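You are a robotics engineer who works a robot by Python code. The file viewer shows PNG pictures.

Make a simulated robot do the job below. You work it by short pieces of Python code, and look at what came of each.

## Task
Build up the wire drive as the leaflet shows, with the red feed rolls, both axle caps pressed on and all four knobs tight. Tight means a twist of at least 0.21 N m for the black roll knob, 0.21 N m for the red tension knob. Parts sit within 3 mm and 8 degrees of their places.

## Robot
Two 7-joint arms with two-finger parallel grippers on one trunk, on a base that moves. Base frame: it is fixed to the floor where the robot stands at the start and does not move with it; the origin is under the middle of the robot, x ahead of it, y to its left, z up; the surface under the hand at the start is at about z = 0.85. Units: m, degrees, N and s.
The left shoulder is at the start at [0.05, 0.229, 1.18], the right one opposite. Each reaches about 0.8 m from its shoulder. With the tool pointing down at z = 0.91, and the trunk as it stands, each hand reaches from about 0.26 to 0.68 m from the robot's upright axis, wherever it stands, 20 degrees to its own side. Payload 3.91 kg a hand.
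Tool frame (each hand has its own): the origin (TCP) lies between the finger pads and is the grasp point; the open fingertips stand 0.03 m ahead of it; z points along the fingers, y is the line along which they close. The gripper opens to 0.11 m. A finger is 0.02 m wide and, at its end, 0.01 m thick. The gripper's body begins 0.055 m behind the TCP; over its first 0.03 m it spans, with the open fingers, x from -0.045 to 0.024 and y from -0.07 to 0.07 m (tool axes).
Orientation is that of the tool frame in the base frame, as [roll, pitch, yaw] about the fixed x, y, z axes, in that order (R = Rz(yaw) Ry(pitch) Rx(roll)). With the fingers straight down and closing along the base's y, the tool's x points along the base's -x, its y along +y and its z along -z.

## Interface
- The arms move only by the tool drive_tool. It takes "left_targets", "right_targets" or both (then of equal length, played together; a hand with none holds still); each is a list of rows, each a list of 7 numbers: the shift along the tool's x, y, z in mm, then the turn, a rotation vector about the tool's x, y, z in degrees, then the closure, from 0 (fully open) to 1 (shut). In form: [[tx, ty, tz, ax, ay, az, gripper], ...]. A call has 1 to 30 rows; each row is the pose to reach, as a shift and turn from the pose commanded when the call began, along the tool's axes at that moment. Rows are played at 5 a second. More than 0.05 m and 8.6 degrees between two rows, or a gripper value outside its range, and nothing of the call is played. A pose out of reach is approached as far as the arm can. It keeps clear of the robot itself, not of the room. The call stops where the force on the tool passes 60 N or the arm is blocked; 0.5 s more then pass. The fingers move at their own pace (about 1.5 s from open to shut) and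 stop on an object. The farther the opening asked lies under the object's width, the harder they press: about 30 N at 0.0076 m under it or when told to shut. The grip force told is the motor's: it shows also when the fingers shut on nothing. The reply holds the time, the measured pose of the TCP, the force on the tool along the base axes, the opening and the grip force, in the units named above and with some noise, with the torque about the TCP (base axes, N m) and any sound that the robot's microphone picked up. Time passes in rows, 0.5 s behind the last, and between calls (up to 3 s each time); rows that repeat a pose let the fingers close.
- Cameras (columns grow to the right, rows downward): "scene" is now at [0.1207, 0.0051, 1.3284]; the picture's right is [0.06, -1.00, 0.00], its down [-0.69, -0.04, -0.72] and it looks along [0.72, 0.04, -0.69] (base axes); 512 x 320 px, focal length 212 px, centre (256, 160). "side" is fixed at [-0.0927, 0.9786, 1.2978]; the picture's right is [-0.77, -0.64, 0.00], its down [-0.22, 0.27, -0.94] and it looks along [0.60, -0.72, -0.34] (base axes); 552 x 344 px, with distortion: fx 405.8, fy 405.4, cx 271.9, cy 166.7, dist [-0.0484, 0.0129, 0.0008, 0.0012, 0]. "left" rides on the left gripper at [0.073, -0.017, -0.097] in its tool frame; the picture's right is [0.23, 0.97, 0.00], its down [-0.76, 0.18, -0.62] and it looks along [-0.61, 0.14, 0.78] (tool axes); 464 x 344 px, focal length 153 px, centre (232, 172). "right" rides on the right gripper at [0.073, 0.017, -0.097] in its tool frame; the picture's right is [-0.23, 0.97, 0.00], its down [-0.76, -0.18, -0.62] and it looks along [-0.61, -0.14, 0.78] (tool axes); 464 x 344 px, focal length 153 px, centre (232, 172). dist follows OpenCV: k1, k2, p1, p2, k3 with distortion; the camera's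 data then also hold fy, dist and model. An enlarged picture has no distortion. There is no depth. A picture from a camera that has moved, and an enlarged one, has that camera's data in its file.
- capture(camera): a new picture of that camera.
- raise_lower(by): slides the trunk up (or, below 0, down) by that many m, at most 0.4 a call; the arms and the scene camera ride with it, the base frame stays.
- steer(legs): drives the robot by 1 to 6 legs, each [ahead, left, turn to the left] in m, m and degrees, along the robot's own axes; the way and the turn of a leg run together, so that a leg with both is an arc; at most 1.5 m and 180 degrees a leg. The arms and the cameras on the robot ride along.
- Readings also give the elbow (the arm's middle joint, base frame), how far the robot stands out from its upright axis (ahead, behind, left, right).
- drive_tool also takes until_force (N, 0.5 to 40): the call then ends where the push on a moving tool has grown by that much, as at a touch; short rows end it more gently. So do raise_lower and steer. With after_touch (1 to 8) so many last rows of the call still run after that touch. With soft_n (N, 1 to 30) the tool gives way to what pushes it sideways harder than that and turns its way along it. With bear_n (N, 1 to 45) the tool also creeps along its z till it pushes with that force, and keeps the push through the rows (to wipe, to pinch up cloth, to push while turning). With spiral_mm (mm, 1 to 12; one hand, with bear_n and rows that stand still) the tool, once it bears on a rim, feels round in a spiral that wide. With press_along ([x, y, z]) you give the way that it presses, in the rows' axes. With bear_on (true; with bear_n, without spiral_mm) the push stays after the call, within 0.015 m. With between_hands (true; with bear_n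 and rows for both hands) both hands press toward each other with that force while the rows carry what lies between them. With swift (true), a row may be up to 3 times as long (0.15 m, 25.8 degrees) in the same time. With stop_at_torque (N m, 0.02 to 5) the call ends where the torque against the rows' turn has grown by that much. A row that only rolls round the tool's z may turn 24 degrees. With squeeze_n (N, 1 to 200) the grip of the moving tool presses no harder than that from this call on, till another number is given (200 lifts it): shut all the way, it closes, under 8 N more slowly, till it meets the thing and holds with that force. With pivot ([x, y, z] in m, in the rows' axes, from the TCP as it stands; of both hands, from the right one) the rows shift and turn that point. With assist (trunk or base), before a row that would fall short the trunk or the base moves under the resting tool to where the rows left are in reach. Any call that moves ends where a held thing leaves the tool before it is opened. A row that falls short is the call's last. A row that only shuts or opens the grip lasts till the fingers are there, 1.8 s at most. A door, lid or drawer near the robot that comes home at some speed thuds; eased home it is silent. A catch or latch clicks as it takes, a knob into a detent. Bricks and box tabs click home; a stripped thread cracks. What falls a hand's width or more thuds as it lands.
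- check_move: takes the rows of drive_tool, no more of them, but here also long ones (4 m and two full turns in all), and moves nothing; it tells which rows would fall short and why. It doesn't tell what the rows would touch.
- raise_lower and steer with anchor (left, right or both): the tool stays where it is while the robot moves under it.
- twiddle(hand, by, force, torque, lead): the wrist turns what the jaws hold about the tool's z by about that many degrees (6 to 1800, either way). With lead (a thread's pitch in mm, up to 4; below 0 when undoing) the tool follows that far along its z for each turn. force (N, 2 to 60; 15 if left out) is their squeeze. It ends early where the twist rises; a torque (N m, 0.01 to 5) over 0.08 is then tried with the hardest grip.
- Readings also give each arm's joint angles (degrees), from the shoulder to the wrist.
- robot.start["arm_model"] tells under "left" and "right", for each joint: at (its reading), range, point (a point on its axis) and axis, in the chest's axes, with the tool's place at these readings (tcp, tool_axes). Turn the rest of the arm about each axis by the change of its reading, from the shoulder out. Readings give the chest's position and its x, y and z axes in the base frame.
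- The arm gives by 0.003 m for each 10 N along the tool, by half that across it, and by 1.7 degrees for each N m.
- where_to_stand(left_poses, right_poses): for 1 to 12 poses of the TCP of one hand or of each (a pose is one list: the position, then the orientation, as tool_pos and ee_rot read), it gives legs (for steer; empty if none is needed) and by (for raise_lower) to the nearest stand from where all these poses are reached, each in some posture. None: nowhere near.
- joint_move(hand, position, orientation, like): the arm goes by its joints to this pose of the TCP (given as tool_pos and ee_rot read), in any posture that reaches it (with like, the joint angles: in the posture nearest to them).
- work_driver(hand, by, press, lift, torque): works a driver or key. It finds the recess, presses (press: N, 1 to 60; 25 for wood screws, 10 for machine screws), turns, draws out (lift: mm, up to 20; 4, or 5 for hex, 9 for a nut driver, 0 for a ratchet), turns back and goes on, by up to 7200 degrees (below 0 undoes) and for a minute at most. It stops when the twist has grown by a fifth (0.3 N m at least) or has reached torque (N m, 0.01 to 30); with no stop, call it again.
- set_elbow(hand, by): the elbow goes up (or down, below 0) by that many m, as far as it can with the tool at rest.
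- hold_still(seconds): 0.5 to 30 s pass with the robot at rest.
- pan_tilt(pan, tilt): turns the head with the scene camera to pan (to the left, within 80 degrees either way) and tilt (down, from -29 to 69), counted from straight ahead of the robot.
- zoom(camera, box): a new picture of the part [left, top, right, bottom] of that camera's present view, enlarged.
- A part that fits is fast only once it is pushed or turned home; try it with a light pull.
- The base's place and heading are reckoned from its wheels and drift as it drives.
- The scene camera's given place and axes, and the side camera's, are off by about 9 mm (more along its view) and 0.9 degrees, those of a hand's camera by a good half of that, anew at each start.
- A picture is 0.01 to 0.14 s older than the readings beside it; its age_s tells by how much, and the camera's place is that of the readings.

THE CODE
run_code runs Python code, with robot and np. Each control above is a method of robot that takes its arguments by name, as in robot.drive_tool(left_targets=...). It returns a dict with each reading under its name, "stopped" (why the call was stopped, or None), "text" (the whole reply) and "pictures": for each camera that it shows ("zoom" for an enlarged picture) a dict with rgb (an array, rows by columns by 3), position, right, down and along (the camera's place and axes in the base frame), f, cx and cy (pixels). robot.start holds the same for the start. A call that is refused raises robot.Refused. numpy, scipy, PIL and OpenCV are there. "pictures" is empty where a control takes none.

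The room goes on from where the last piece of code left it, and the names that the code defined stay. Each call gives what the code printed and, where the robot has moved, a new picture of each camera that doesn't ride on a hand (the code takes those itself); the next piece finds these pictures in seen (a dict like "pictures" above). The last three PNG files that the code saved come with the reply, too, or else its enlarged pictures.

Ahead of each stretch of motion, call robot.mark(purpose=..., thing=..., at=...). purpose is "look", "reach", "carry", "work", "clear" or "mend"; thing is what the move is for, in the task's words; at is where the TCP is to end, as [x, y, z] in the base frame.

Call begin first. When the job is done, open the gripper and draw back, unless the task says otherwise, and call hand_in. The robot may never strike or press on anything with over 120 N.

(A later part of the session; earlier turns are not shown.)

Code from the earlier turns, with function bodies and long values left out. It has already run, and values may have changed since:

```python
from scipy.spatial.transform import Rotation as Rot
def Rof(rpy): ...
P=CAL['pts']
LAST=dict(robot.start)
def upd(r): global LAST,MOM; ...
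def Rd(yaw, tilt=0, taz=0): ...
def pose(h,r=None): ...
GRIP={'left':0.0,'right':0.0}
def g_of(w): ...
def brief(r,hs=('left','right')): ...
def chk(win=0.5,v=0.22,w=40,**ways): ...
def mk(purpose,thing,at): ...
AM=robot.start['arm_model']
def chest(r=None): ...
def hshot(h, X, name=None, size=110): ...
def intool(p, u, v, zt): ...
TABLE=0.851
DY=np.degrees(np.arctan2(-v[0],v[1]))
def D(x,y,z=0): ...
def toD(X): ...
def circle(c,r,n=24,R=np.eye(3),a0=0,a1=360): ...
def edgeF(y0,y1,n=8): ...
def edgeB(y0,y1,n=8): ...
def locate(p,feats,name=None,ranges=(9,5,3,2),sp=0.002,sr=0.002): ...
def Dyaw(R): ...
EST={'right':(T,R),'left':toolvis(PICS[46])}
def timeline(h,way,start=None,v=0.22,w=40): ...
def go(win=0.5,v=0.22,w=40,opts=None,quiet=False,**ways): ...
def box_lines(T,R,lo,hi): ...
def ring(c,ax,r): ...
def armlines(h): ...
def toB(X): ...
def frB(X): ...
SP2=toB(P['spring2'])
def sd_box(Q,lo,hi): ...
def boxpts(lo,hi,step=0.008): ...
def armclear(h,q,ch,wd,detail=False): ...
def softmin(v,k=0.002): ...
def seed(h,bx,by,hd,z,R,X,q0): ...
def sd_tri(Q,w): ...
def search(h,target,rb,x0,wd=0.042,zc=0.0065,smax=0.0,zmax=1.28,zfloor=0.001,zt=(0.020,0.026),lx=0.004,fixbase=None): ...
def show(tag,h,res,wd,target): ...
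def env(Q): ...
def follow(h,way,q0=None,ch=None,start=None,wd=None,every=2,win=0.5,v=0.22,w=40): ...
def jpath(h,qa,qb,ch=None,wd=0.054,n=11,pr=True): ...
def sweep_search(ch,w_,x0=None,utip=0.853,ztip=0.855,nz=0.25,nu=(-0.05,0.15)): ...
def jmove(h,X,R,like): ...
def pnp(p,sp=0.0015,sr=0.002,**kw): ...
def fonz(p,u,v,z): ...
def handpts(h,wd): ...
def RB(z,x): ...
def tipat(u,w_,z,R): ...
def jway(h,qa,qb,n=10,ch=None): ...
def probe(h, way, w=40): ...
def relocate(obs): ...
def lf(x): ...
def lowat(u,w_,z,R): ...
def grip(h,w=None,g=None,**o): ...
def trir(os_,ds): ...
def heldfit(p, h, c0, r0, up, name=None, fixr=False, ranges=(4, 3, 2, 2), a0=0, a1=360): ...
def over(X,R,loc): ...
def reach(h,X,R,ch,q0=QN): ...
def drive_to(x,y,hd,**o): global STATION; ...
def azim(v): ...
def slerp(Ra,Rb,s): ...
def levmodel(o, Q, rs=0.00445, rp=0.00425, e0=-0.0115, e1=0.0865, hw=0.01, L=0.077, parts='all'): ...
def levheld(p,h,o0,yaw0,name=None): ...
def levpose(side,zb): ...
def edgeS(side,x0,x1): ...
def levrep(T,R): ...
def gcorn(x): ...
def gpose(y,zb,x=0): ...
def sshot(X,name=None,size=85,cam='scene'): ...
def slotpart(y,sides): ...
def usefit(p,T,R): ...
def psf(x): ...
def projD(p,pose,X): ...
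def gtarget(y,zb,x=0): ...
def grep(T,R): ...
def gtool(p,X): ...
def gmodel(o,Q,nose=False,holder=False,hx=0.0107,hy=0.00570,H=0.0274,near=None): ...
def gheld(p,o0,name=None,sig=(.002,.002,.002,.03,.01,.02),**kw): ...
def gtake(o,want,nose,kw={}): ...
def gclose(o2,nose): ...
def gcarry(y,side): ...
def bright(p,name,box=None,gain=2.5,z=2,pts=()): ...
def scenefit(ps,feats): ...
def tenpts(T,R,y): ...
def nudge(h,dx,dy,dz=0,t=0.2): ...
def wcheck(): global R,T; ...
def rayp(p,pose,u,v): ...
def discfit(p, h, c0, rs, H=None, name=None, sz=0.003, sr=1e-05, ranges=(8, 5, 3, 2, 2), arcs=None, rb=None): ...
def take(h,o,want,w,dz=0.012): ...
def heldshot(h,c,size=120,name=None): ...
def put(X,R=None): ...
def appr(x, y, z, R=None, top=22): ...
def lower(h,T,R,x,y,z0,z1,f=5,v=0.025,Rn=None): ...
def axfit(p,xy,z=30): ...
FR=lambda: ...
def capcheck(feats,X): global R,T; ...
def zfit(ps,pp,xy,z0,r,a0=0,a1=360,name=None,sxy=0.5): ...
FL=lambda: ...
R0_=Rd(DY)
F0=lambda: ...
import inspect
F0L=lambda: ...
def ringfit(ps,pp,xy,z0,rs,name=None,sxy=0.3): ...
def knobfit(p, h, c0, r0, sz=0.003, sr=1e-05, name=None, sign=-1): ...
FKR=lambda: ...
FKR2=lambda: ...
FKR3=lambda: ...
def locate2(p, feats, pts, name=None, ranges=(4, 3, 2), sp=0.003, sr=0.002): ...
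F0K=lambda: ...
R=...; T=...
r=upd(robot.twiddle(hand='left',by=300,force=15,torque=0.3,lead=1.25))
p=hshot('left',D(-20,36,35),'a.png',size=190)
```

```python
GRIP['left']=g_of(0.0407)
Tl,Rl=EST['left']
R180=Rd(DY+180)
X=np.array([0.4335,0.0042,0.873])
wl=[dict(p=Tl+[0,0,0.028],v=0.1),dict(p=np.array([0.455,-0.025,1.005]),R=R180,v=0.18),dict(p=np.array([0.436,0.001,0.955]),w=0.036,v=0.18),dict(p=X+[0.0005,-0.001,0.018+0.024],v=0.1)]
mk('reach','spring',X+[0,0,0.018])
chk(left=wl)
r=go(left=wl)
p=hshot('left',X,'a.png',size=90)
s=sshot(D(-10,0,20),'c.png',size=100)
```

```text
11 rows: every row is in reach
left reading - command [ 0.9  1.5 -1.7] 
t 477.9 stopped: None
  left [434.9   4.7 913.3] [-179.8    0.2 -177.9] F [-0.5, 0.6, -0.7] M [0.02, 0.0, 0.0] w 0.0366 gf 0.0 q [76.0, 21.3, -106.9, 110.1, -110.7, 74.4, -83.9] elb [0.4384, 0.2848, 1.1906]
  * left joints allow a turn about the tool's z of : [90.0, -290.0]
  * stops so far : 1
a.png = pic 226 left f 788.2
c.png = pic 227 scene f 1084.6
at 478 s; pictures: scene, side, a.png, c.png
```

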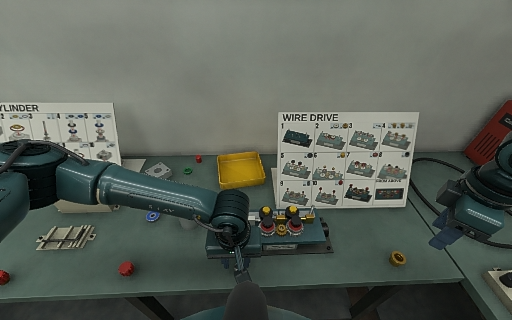

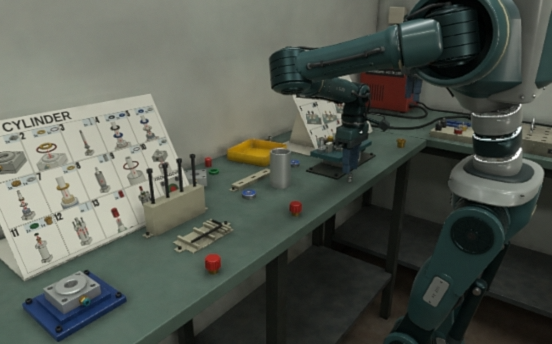

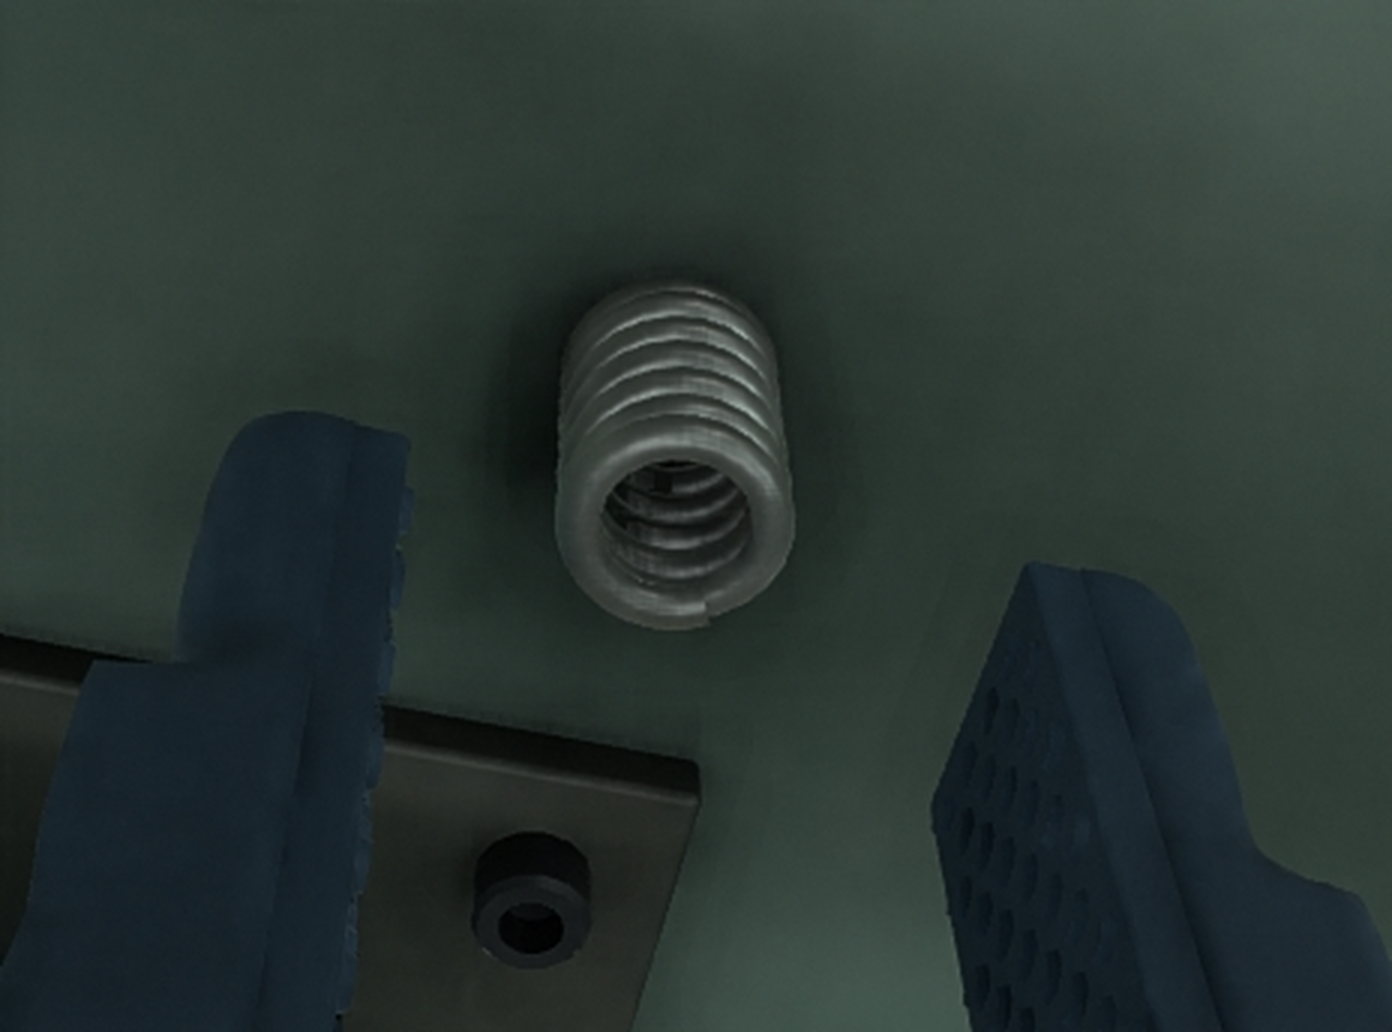

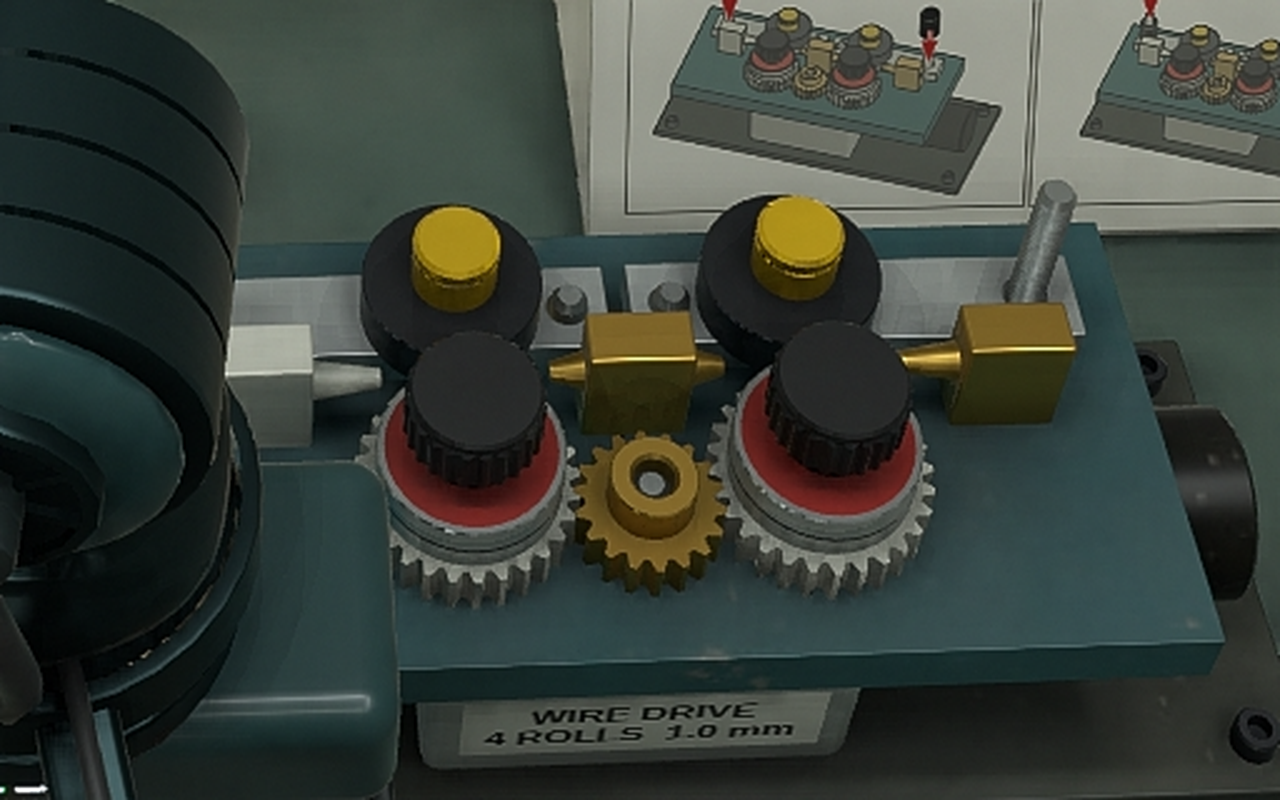

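```python
Tl,Rl=pose('left')
zt=Tl[2]+0.0005-TABLE
for z in (zt-0.0205,):
    a=intool(p,556,523,z);b=intool(p,796,523,z);c=intool(p,676,414,z);d=intool(p,676,630,z)
    print(z,a*1000,b*1000,np.linalg.norm(a-b)*1000,(a+b)/2*1000,(c+d)/2*1000,np.linalg.norm(c-d)*1000)
    print(np.linalg.norm(intool(p,603,523,z)-intool(p,749,523,z))*1000)
print(intool(p,672,281,zt-0.0015)*1000)
pp=scenefit(s,['pvL','pvR','pin','studR',edgeF(-105,45),edgeB(-20,10),edgeS(-1,-50,40)])
print(zfit(s,pp,(-20,-36),42,12.44),zfit(s,pp,(-20,36),42,12.44))
```

```text
0.04229999999999996 [-1.2329 -8.1728 42.3   ] [ 2.2965  7.4458 42.3   ] 16.01235130548045 [ 0.5318 -0.3635 42.3   ] [ 0.3479 -0.3198 42.3   ] 16.45292225080282
9.74084682155092
[ 8.9508 -2.2405 61.3   ]
scene fit (90, 90, 0.17)
(array([-20.03, -35.89,  42.82]), (24, 24, 0.28)) (array([-20.02,  36.16,  43.05]), (24, 24, 0.33))
at 478 s; pictures: none, as the robot has not moved
```

```python
r=take('left',np.array([0.0005,-0.00035,0.0408]),np.array([0,0,0.0185]),0.028)
p=heldshot('left',[0,0,0.024],80,'a.png')
brief(r,('left',))
```

```text
left width 0.0144 force 30.2 F [0.3, -0.6, -0.4] t 479.8 None
a.png = pic 228 left f 887.8
t 479.8 stopped: None
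  left [433.5   4.6 891. ] [-179.8    0.2 -177.9] F [0.3, -0.6, -0.4] M [-0.04, -0.03, 0.04] w 0.0144 gf 30.2 q [73.7, 20.6, -108.5, 107.8, -113.2, 72.5, -84.2] elb [0.4345, 0.2789, 1.177]
  * left_mean force : [-0.01, 0.03, 0.09]
  * right_mean force : [0.07, 0.34, 0.13]
  * left joints allow a turn about the tool's z of : [90.0, -300.0]
  * stops so far : 1
at 480 s; pictures: scene, side, a.png
```

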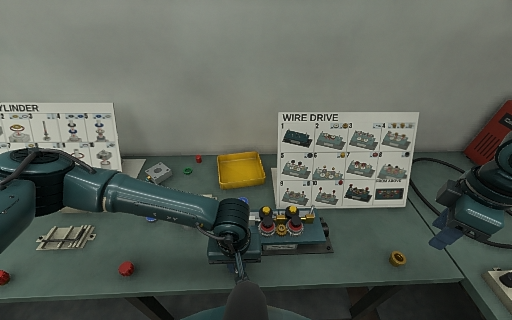

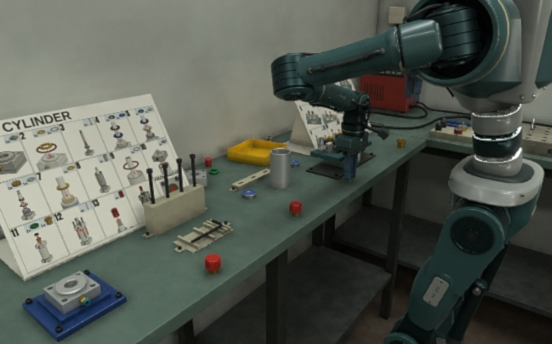

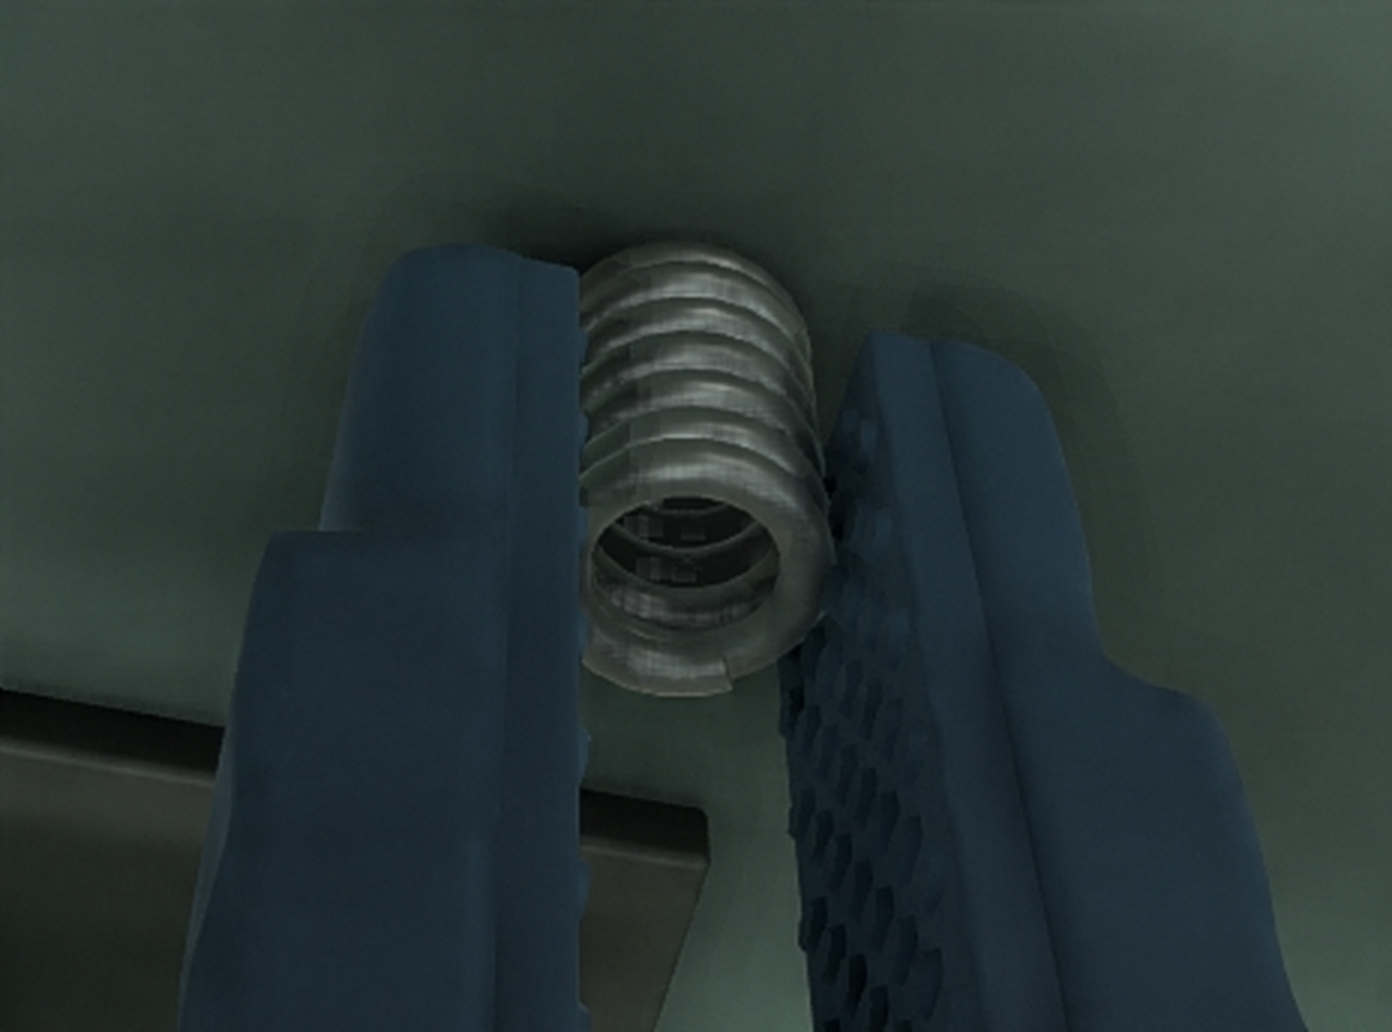

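```python
z=0.020
c=intool(p,686,436,z);d=intool(p,686,696,z); print(c*1000,d*1000,(c+d)/2*1000,intool(p,686,566,z)*1000)
print(intool(p,690,240,0.039)*1000)
cc=(c+d)/2
FOOT=np.array([cc[0],0,0.0405])
Tl,Rl=EST['left']
wl=[dict(p=Tl+[0,0,0.04],v=0.14),dict(p=np.array([0.44,-0.01,0.99])),dict(p=np.array([0.50,-0.10,1.03]),R=R180)]+appr(20,-88,49,R180,top=20)
mk('carry','spring',put(D(20,-88,10),R180))
chk(left=wl)
r=go(left=wl)
p=hshot('left',D(10,-75,30),'a.png',size=190)
s2=sshot(D(20,-88,45),'c.png',size=60,cam='side')
```

```text
[ 6.827  -1.6303 20.    ] [-9.5013  2.4499 20.    ] [-1.3372  0.4098 20.    ] [-1.0367  0.3347 20.    ]
[ 8.0242 -1.1163 39.    ]
13 rows: every row is in reach
left reading - command [-0.4 -0.   0.4] 
t 482.5 stopped: None
  left [ 551.7 -191.8 1002.5] [-179.9    0.1 -178. ] F [-0.1, 0.1, 0.3] M [-0.03, -0.01, -0.02] w 0.0144 gf 30.2 q [82.6, -18.1, -95.3, 51.4, -93.7, 83.2, -107.5] elb [0.4347, 0.077, 1.2268]
  * left joints allow a turn about the tool's z of : [60.0, -280.0]
  * stops so far : 1
a.png = pic 229 left f 373.7
c.png = pic 230 side f 3714.0
at 483 s; pictures: scene, side, a.png, c.png
```

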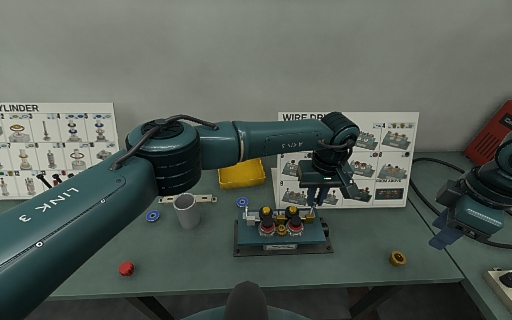

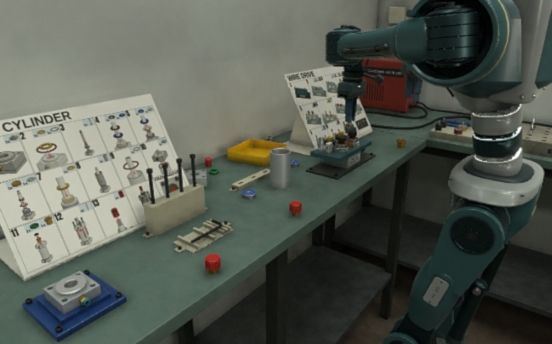

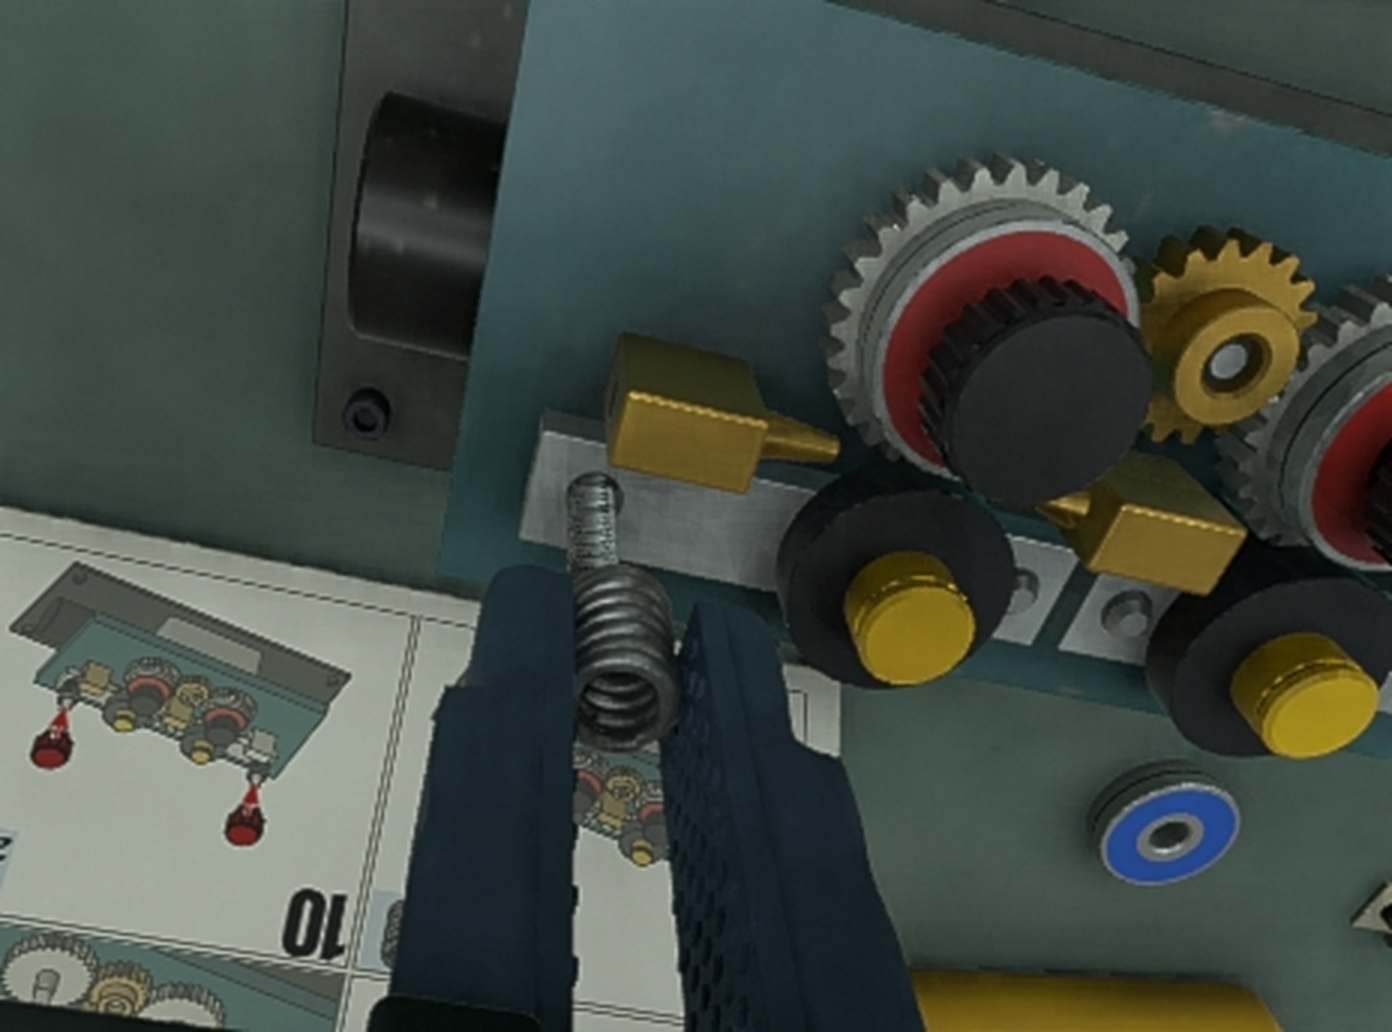

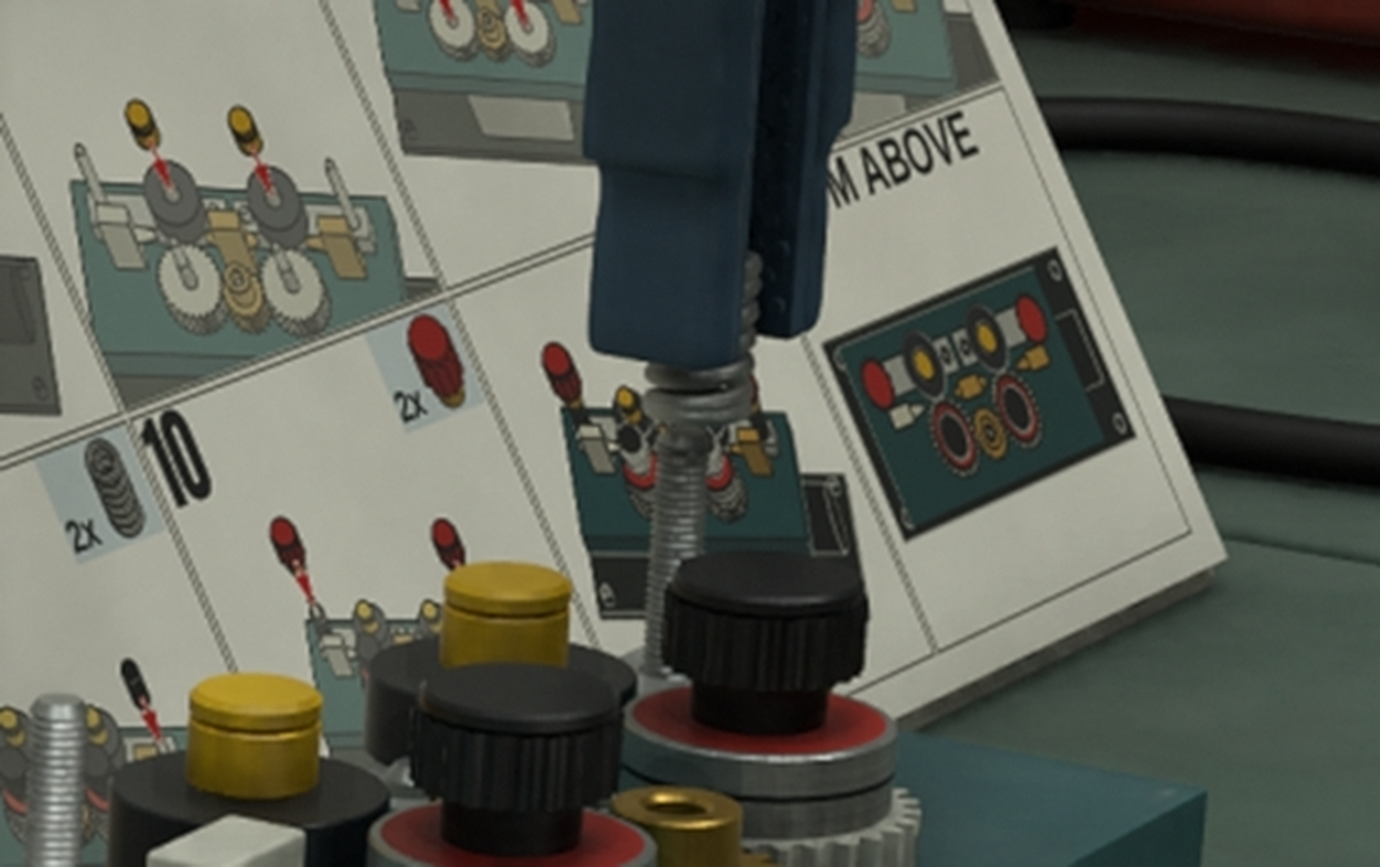

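```python
F180R=lambda:['pin','pvL',edgeF(-60,10),edgeB(-20,10),edgeS(-1,-45,42),circle(D(-20,-36,21.9),0.01721,12,Rof([0,0,DY]),170,320)]
T,R=locate2(p,F180R(),[(P['pin'],(1229,359)),(P['pBR'],(439,576)),(P['pvL'],(1129,617))],name='a.png')
FOOT=np.array([0.0001,0,0.0405])
print(toD(T+R@FOOT), Rot.from_matrix(R).as_euler('xyz',degrees=True))
s=sshot(D(20,-88,45),'b.png',size=85)
```

```text
a.png = pic 229
locate: shift [-1.    0.29  1.03] rot [-0.01  0.01  0.04] (68, 70, 0.22)
[ 16.7062 -85.8417  49.6792] [-179.974     0.0905 -177.9728]
b.png = pic 231 scene f 1276.0
at 483 s; pictures: a.png, b.png
```

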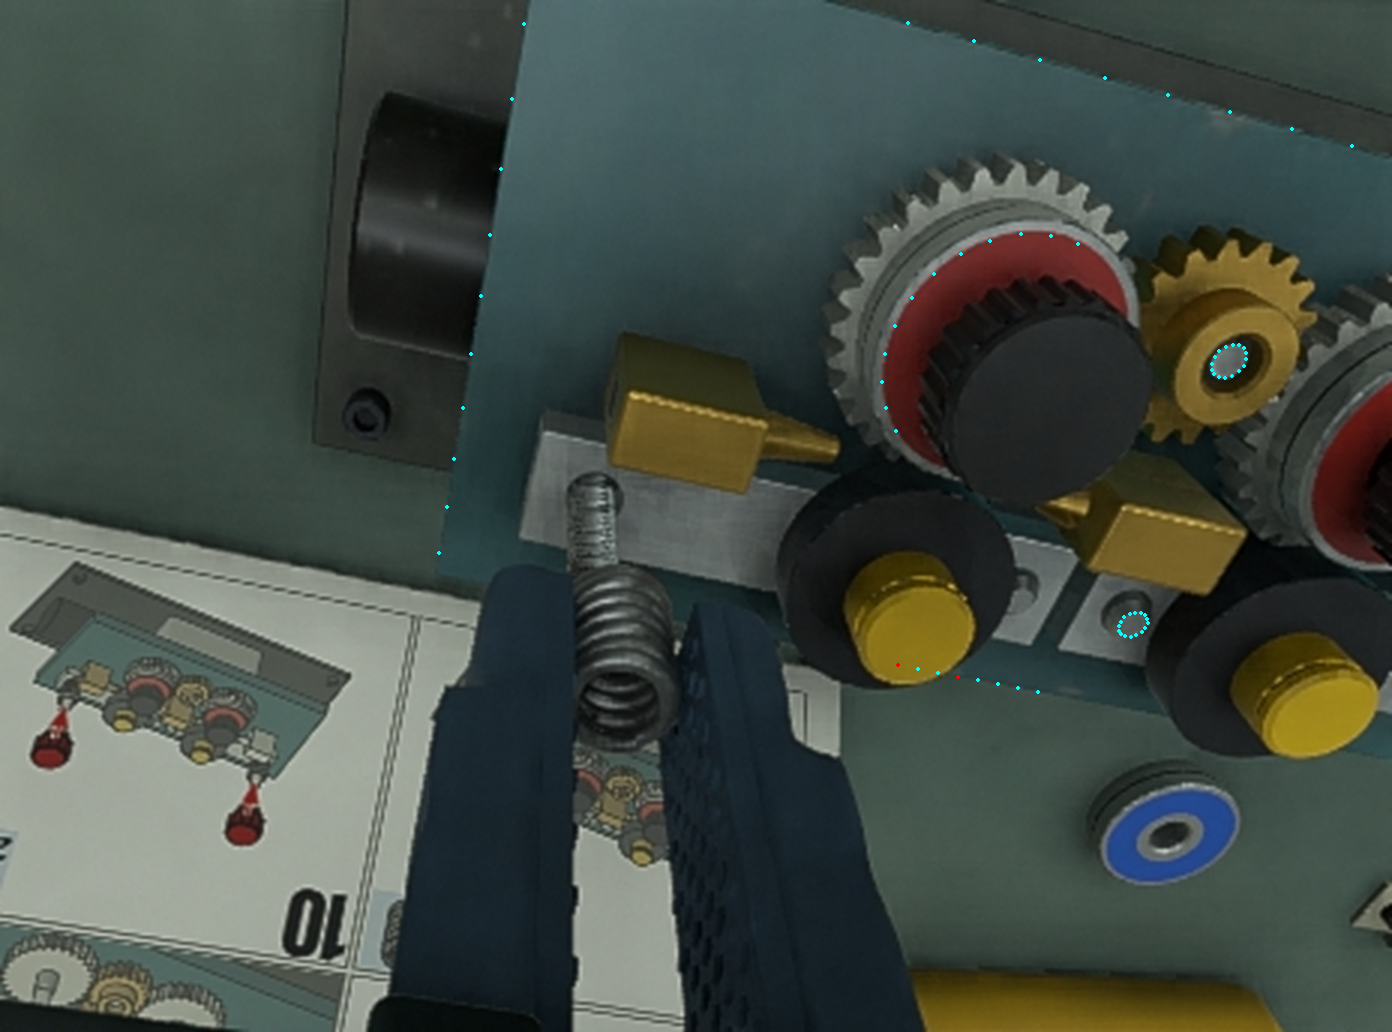

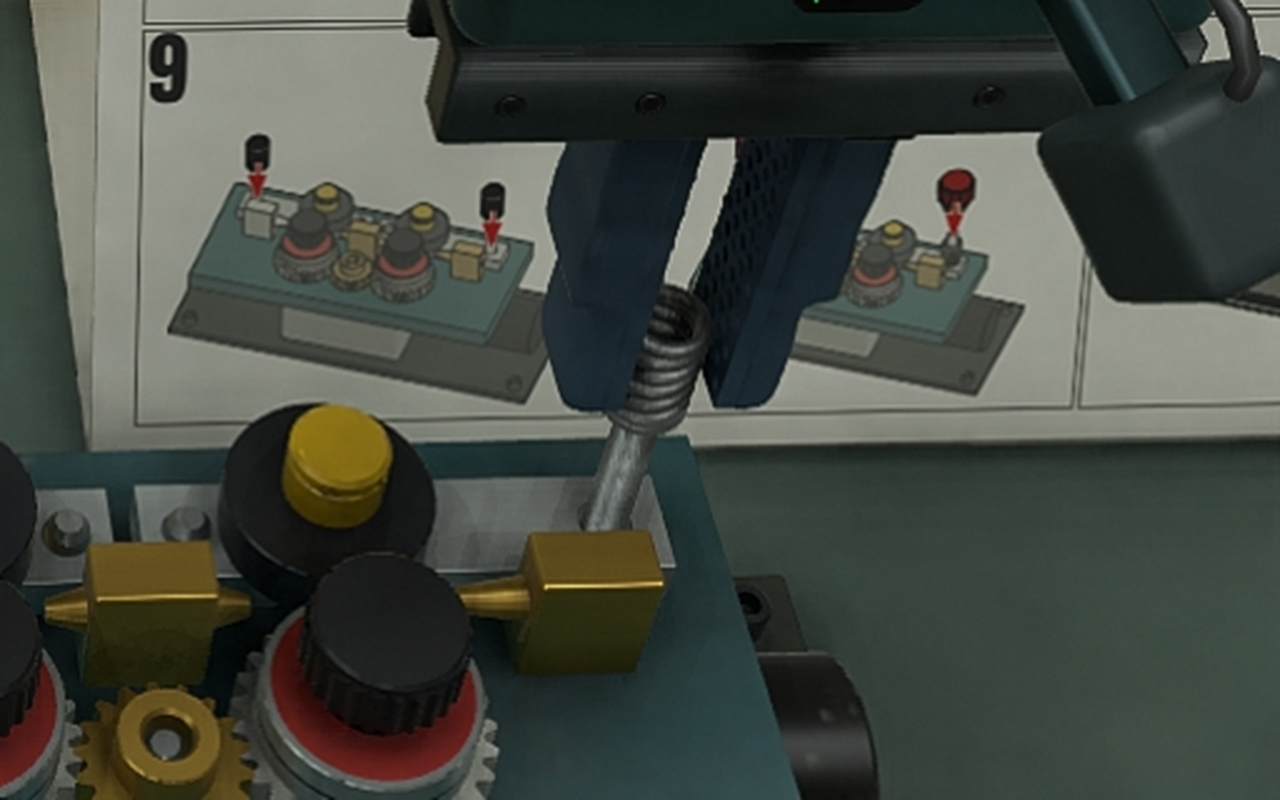

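```python
r=lower('left',T,R,19.9,-87.9,48.3,11.5,f=4,Rn=R180)
p=hshot('left',D(10,-75,20),'a.png',size=190)
s=sshot(D(20,-88,25),'b.png',size=85)
```

```text
left reading - command [-0.3 -1.6 -1. ] 
t 484.8 stopped: None
  left [ 553.9 -194.7  963.6] [ 179.9    0.1 -177.5] F [0.6, -0.2, -0.1] M [0.0, -0.05, 0.0] w 0.0144 gf 31.0 q [78.4, -20.4, -97.8, 45.9, -95.3, 79.8, -109.6] elb [0.4252, 0.0593, 1.2081]
  * left joints allow a turn about the tool's z of : [60.0, -280.0]
  * stops so far : 1
a.png = pic 232 left f 373.8
b.png = pic 233 scene f 1274.2
at 485 s; pictures: scene, side, a.png, b.png
```

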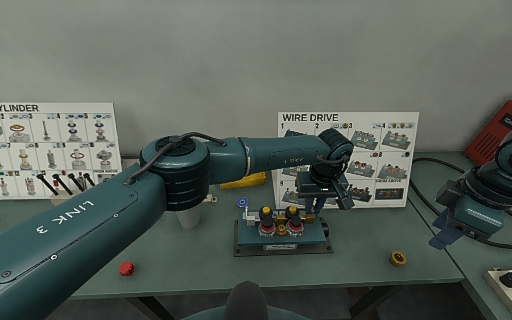

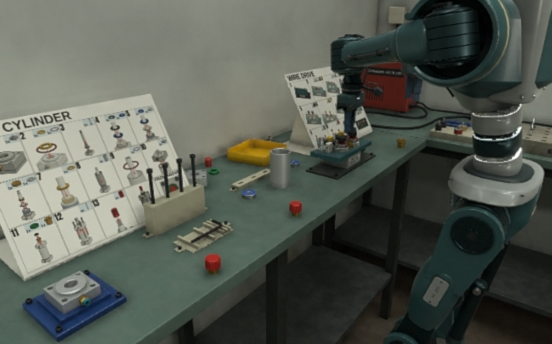

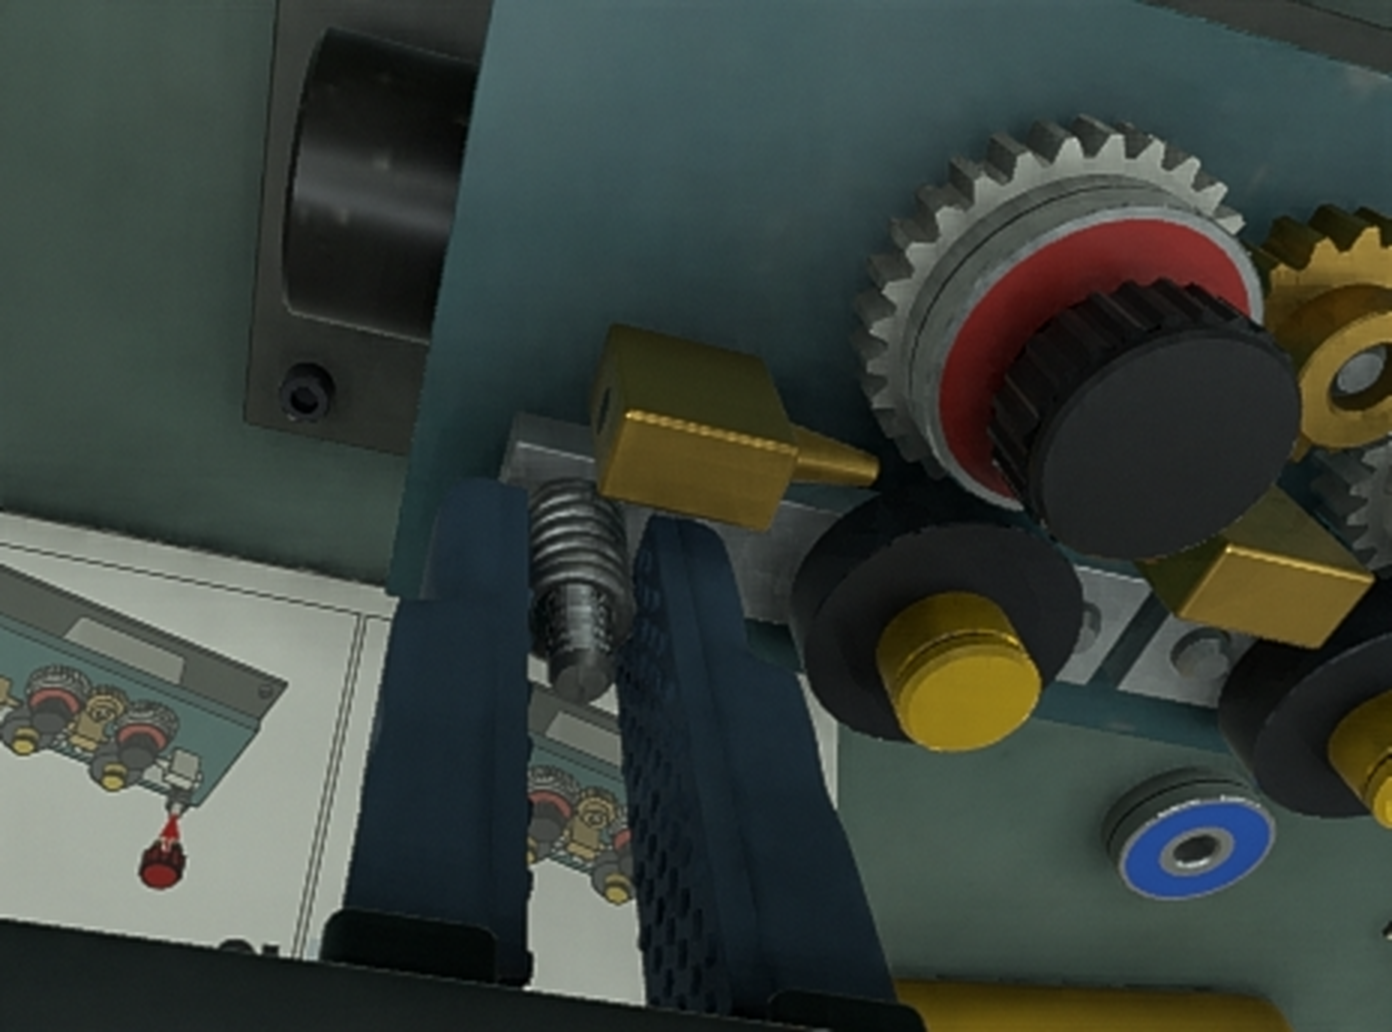

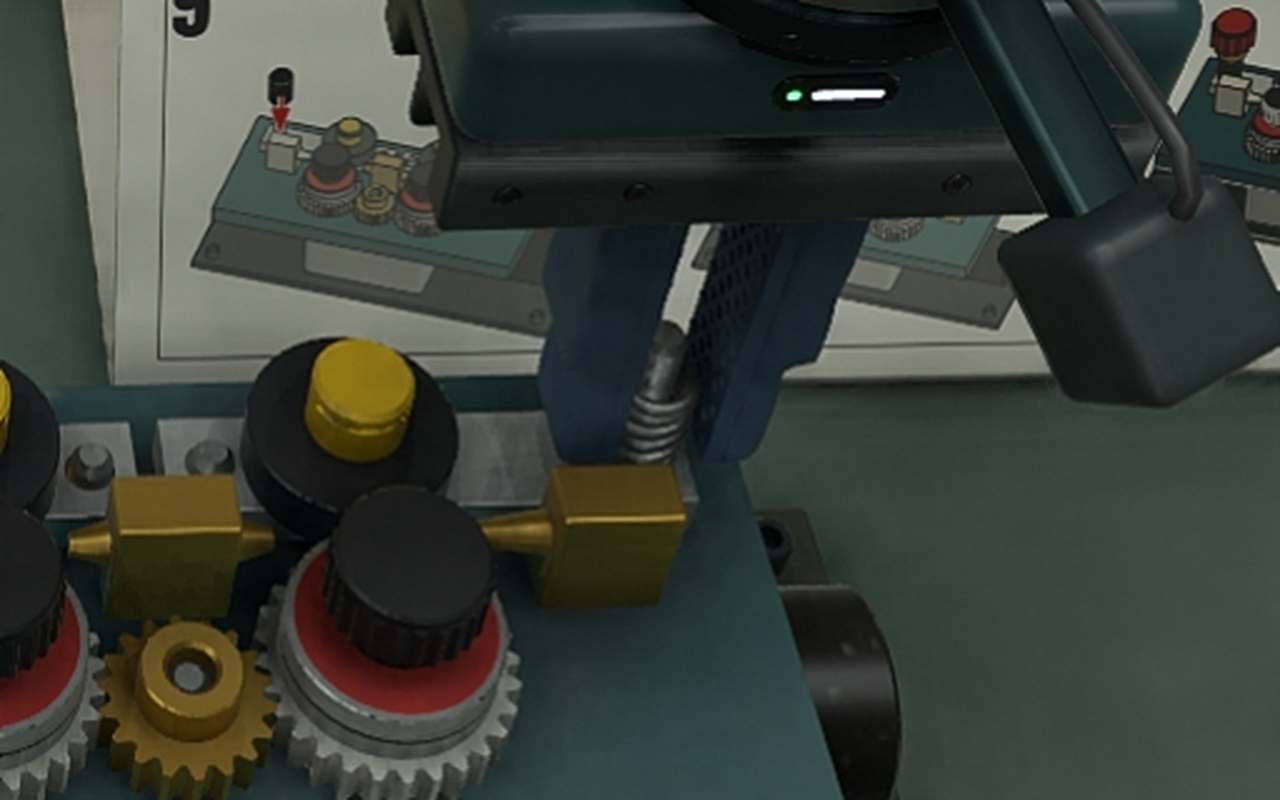

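```python
mk('clear','spring',EST['left'][0]+[0,0,0.05])
r=grip('left',w=0.028)
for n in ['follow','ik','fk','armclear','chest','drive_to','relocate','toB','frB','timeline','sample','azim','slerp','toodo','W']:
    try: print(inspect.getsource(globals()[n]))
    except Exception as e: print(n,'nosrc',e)
print(SP2, toB(SP2))
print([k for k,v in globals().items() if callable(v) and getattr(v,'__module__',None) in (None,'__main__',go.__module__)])
```

```text
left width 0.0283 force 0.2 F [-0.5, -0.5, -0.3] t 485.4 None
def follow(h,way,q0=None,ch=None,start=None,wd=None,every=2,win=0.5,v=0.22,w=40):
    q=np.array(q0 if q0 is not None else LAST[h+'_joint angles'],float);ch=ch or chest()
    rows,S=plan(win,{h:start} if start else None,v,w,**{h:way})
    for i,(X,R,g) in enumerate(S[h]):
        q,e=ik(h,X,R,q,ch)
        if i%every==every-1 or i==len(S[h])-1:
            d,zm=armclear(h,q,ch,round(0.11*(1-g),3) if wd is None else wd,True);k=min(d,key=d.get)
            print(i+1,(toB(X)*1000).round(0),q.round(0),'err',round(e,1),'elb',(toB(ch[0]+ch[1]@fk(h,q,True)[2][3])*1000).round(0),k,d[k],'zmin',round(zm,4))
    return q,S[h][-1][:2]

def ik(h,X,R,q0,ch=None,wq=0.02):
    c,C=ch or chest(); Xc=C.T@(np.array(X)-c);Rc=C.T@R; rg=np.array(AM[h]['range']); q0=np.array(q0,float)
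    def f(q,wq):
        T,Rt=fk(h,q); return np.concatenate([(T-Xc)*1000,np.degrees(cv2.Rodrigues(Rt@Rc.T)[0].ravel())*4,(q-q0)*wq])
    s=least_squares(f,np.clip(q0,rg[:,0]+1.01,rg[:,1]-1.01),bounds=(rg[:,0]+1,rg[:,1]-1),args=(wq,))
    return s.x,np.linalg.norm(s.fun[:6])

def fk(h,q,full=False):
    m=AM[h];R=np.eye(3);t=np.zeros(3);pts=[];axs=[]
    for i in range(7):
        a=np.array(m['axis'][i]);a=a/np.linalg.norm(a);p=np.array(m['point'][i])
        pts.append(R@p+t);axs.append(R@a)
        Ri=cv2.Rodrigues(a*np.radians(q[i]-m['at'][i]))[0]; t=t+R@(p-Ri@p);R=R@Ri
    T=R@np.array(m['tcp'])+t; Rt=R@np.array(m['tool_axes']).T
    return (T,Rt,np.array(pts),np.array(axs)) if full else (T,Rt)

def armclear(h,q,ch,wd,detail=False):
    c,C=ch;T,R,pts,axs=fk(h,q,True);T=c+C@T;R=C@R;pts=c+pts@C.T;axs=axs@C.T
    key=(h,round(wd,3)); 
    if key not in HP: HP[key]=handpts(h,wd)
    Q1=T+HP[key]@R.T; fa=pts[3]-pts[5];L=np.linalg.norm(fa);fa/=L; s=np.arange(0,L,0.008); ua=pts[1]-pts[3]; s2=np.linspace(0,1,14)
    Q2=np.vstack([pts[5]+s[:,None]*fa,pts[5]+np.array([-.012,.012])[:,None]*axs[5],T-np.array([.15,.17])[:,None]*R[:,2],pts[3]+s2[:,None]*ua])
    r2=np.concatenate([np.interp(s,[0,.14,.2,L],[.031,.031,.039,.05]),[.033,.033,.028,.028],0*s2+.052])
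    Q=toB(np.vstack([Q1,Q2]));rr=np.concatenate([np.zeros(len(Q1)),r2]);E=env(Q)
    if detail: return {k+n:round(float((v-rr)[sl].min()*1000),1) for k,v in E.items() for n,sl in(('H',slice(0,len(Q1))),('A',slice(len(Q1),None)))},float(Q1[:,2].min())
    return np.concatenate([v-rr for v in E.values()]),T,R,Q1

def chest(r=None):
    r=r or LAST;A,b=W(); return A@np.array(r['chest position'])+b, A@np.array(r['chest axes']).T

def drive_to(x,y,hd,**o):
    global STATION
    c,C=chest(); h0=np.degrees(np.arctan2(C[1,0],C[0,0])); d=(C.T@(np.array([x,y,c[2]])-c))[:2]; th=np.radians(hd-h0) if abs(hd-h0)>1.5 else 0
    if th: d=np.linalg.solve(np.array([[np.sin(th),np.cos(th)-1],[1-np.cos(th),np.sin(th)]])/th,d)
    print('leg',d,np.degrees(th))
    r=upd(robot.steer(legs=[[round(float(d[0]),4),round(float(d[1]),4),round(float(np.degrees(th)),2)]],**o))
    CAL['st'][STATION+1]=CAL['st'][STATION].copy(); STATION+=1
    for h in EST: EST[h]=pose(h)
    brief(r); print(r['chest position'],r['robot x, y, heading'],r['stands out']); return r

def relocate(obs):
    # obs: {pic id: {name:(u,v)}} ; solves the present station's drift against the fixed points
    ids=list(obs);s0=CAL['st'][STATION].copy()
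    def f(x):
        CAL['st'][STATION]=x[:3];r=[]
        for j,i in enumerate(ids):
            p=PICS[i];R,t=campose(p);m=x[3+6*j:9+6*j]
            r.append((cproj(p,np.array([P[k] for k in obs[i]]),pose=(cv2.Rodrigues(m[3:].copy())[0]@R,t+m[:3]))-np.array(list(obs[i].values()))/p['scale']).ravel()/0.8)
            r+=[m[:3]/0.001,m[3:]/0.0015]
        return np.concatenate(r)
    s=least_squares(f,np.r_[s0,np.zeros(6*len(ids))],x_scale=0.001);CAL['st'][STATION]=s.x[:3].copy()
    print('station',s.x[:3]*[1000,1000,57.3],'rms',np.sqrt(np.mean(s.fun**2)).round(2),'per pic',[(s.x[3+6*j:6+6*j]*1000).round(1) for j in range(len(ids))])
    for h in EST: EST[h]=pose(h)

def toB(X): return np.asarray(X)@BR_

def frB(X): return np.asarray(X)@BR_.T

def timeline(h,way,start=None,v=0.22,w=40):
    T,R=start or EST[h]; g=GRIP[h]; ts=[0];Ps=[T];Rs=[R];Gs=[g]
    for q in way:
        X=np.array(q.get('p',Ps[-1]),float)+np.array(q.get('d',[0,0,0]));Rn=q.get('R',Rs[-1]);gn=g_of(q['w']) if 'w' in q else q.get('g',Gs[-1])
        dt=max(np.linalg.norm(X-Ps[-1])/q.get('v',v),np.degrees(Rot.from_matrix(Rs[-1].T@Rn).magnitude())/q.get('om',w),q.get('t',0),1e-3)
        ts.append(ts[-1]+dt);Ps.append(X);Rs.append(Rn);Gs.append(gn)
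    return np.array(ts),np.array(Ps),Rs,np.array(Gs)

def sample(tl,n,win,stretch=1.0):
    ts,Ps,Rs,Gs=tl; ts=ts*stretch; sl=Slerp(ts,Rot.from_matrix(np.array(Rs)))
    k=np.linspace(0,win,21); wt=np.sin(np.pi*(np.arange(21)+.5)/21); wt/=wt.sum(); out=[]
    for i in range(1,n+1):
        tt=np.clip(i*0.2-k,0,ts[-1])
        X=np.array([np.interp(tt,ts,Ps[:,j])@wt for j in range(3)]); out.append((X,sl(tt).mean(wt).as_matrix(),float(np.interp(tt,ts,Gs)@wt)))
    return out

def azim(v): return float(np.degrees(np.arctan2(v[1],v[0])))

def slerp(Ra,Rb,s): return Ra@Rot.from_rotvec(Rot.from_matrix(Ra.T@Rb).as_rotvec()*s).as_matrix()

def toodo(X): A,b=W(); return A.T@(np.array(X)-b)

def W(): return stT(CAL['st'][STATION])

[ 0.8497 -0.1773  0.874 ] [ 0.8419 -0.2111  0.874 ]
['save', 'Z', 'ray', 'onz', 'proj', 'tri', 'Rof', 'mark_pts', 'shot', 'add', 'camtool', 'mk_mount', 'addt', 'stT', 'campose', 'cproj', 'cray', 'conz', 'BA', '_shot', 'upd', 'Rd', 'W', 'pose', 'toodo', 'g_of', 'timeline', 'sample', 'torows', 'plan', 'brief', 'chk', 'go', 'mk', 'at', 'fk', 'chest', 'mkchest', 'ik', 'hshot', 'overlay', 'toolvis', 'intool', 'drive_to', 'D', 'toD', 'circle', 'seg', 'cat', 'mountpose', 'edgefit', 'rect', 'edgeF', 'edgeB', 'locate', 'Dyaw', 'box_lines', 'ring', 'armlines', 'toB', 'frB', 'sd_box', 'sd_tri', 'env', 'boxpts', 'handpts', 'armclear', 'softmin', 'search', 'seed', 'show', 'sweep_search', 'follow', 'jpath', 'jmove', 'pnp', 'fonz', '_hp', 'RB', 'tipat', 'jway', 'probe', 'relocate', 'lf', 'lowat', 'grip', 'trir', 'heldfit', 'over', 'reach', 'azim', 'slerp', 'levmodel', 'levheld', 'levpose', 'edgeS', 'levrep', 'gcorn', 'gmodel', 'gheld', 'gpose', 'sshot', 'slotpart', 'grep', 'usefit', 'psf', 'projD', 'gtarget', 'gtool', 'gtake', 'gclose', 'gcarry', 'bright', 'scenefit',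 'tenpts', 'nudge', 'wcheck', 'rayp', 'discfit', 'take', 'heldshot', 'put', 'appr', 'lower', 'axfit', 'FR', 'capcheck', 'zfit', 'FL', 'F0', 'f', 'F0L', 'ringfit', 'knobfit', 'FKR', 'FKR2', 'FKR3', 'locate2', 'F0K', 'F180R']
at 485 s; pictures: scene, side
```

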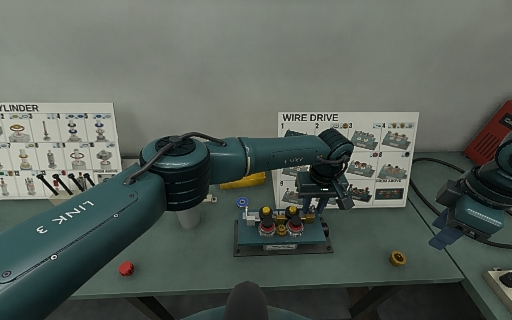

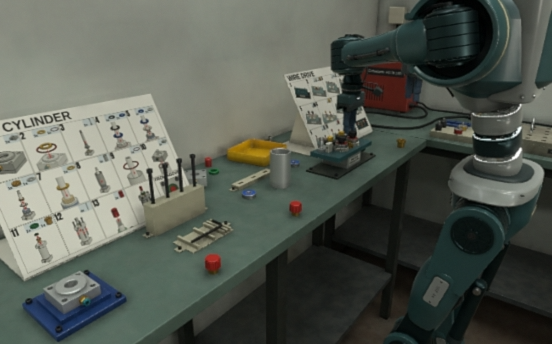

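```python
print(AM['left']['range'])
s2=sshot(SP2+[-0.04,0.06,0.02],'c.png',size=110,cam='side')
print(LAST['stands out'], chest())
```

```text
[[-66.0, 170.0], [-23.0, 147.0], [-147.0, 147.0], [2.0, 144.0], [-164.0, 164.0], [-115.0, 115.0], [-172.0, 172.0]]
c.png = pic 234 side f 2032.4
[0.505, 0.295, 0.295, 0.601] (array([ 0.0963, -0.0289,  1.2674]), array([[ 1.    ,  0.0079,  0.    ],
       [-0.0079,  1.    ,  0.    ],
       [ 0.    ,  0.    ,  1.    ]]))
at 485 s; pictures: c.png
```

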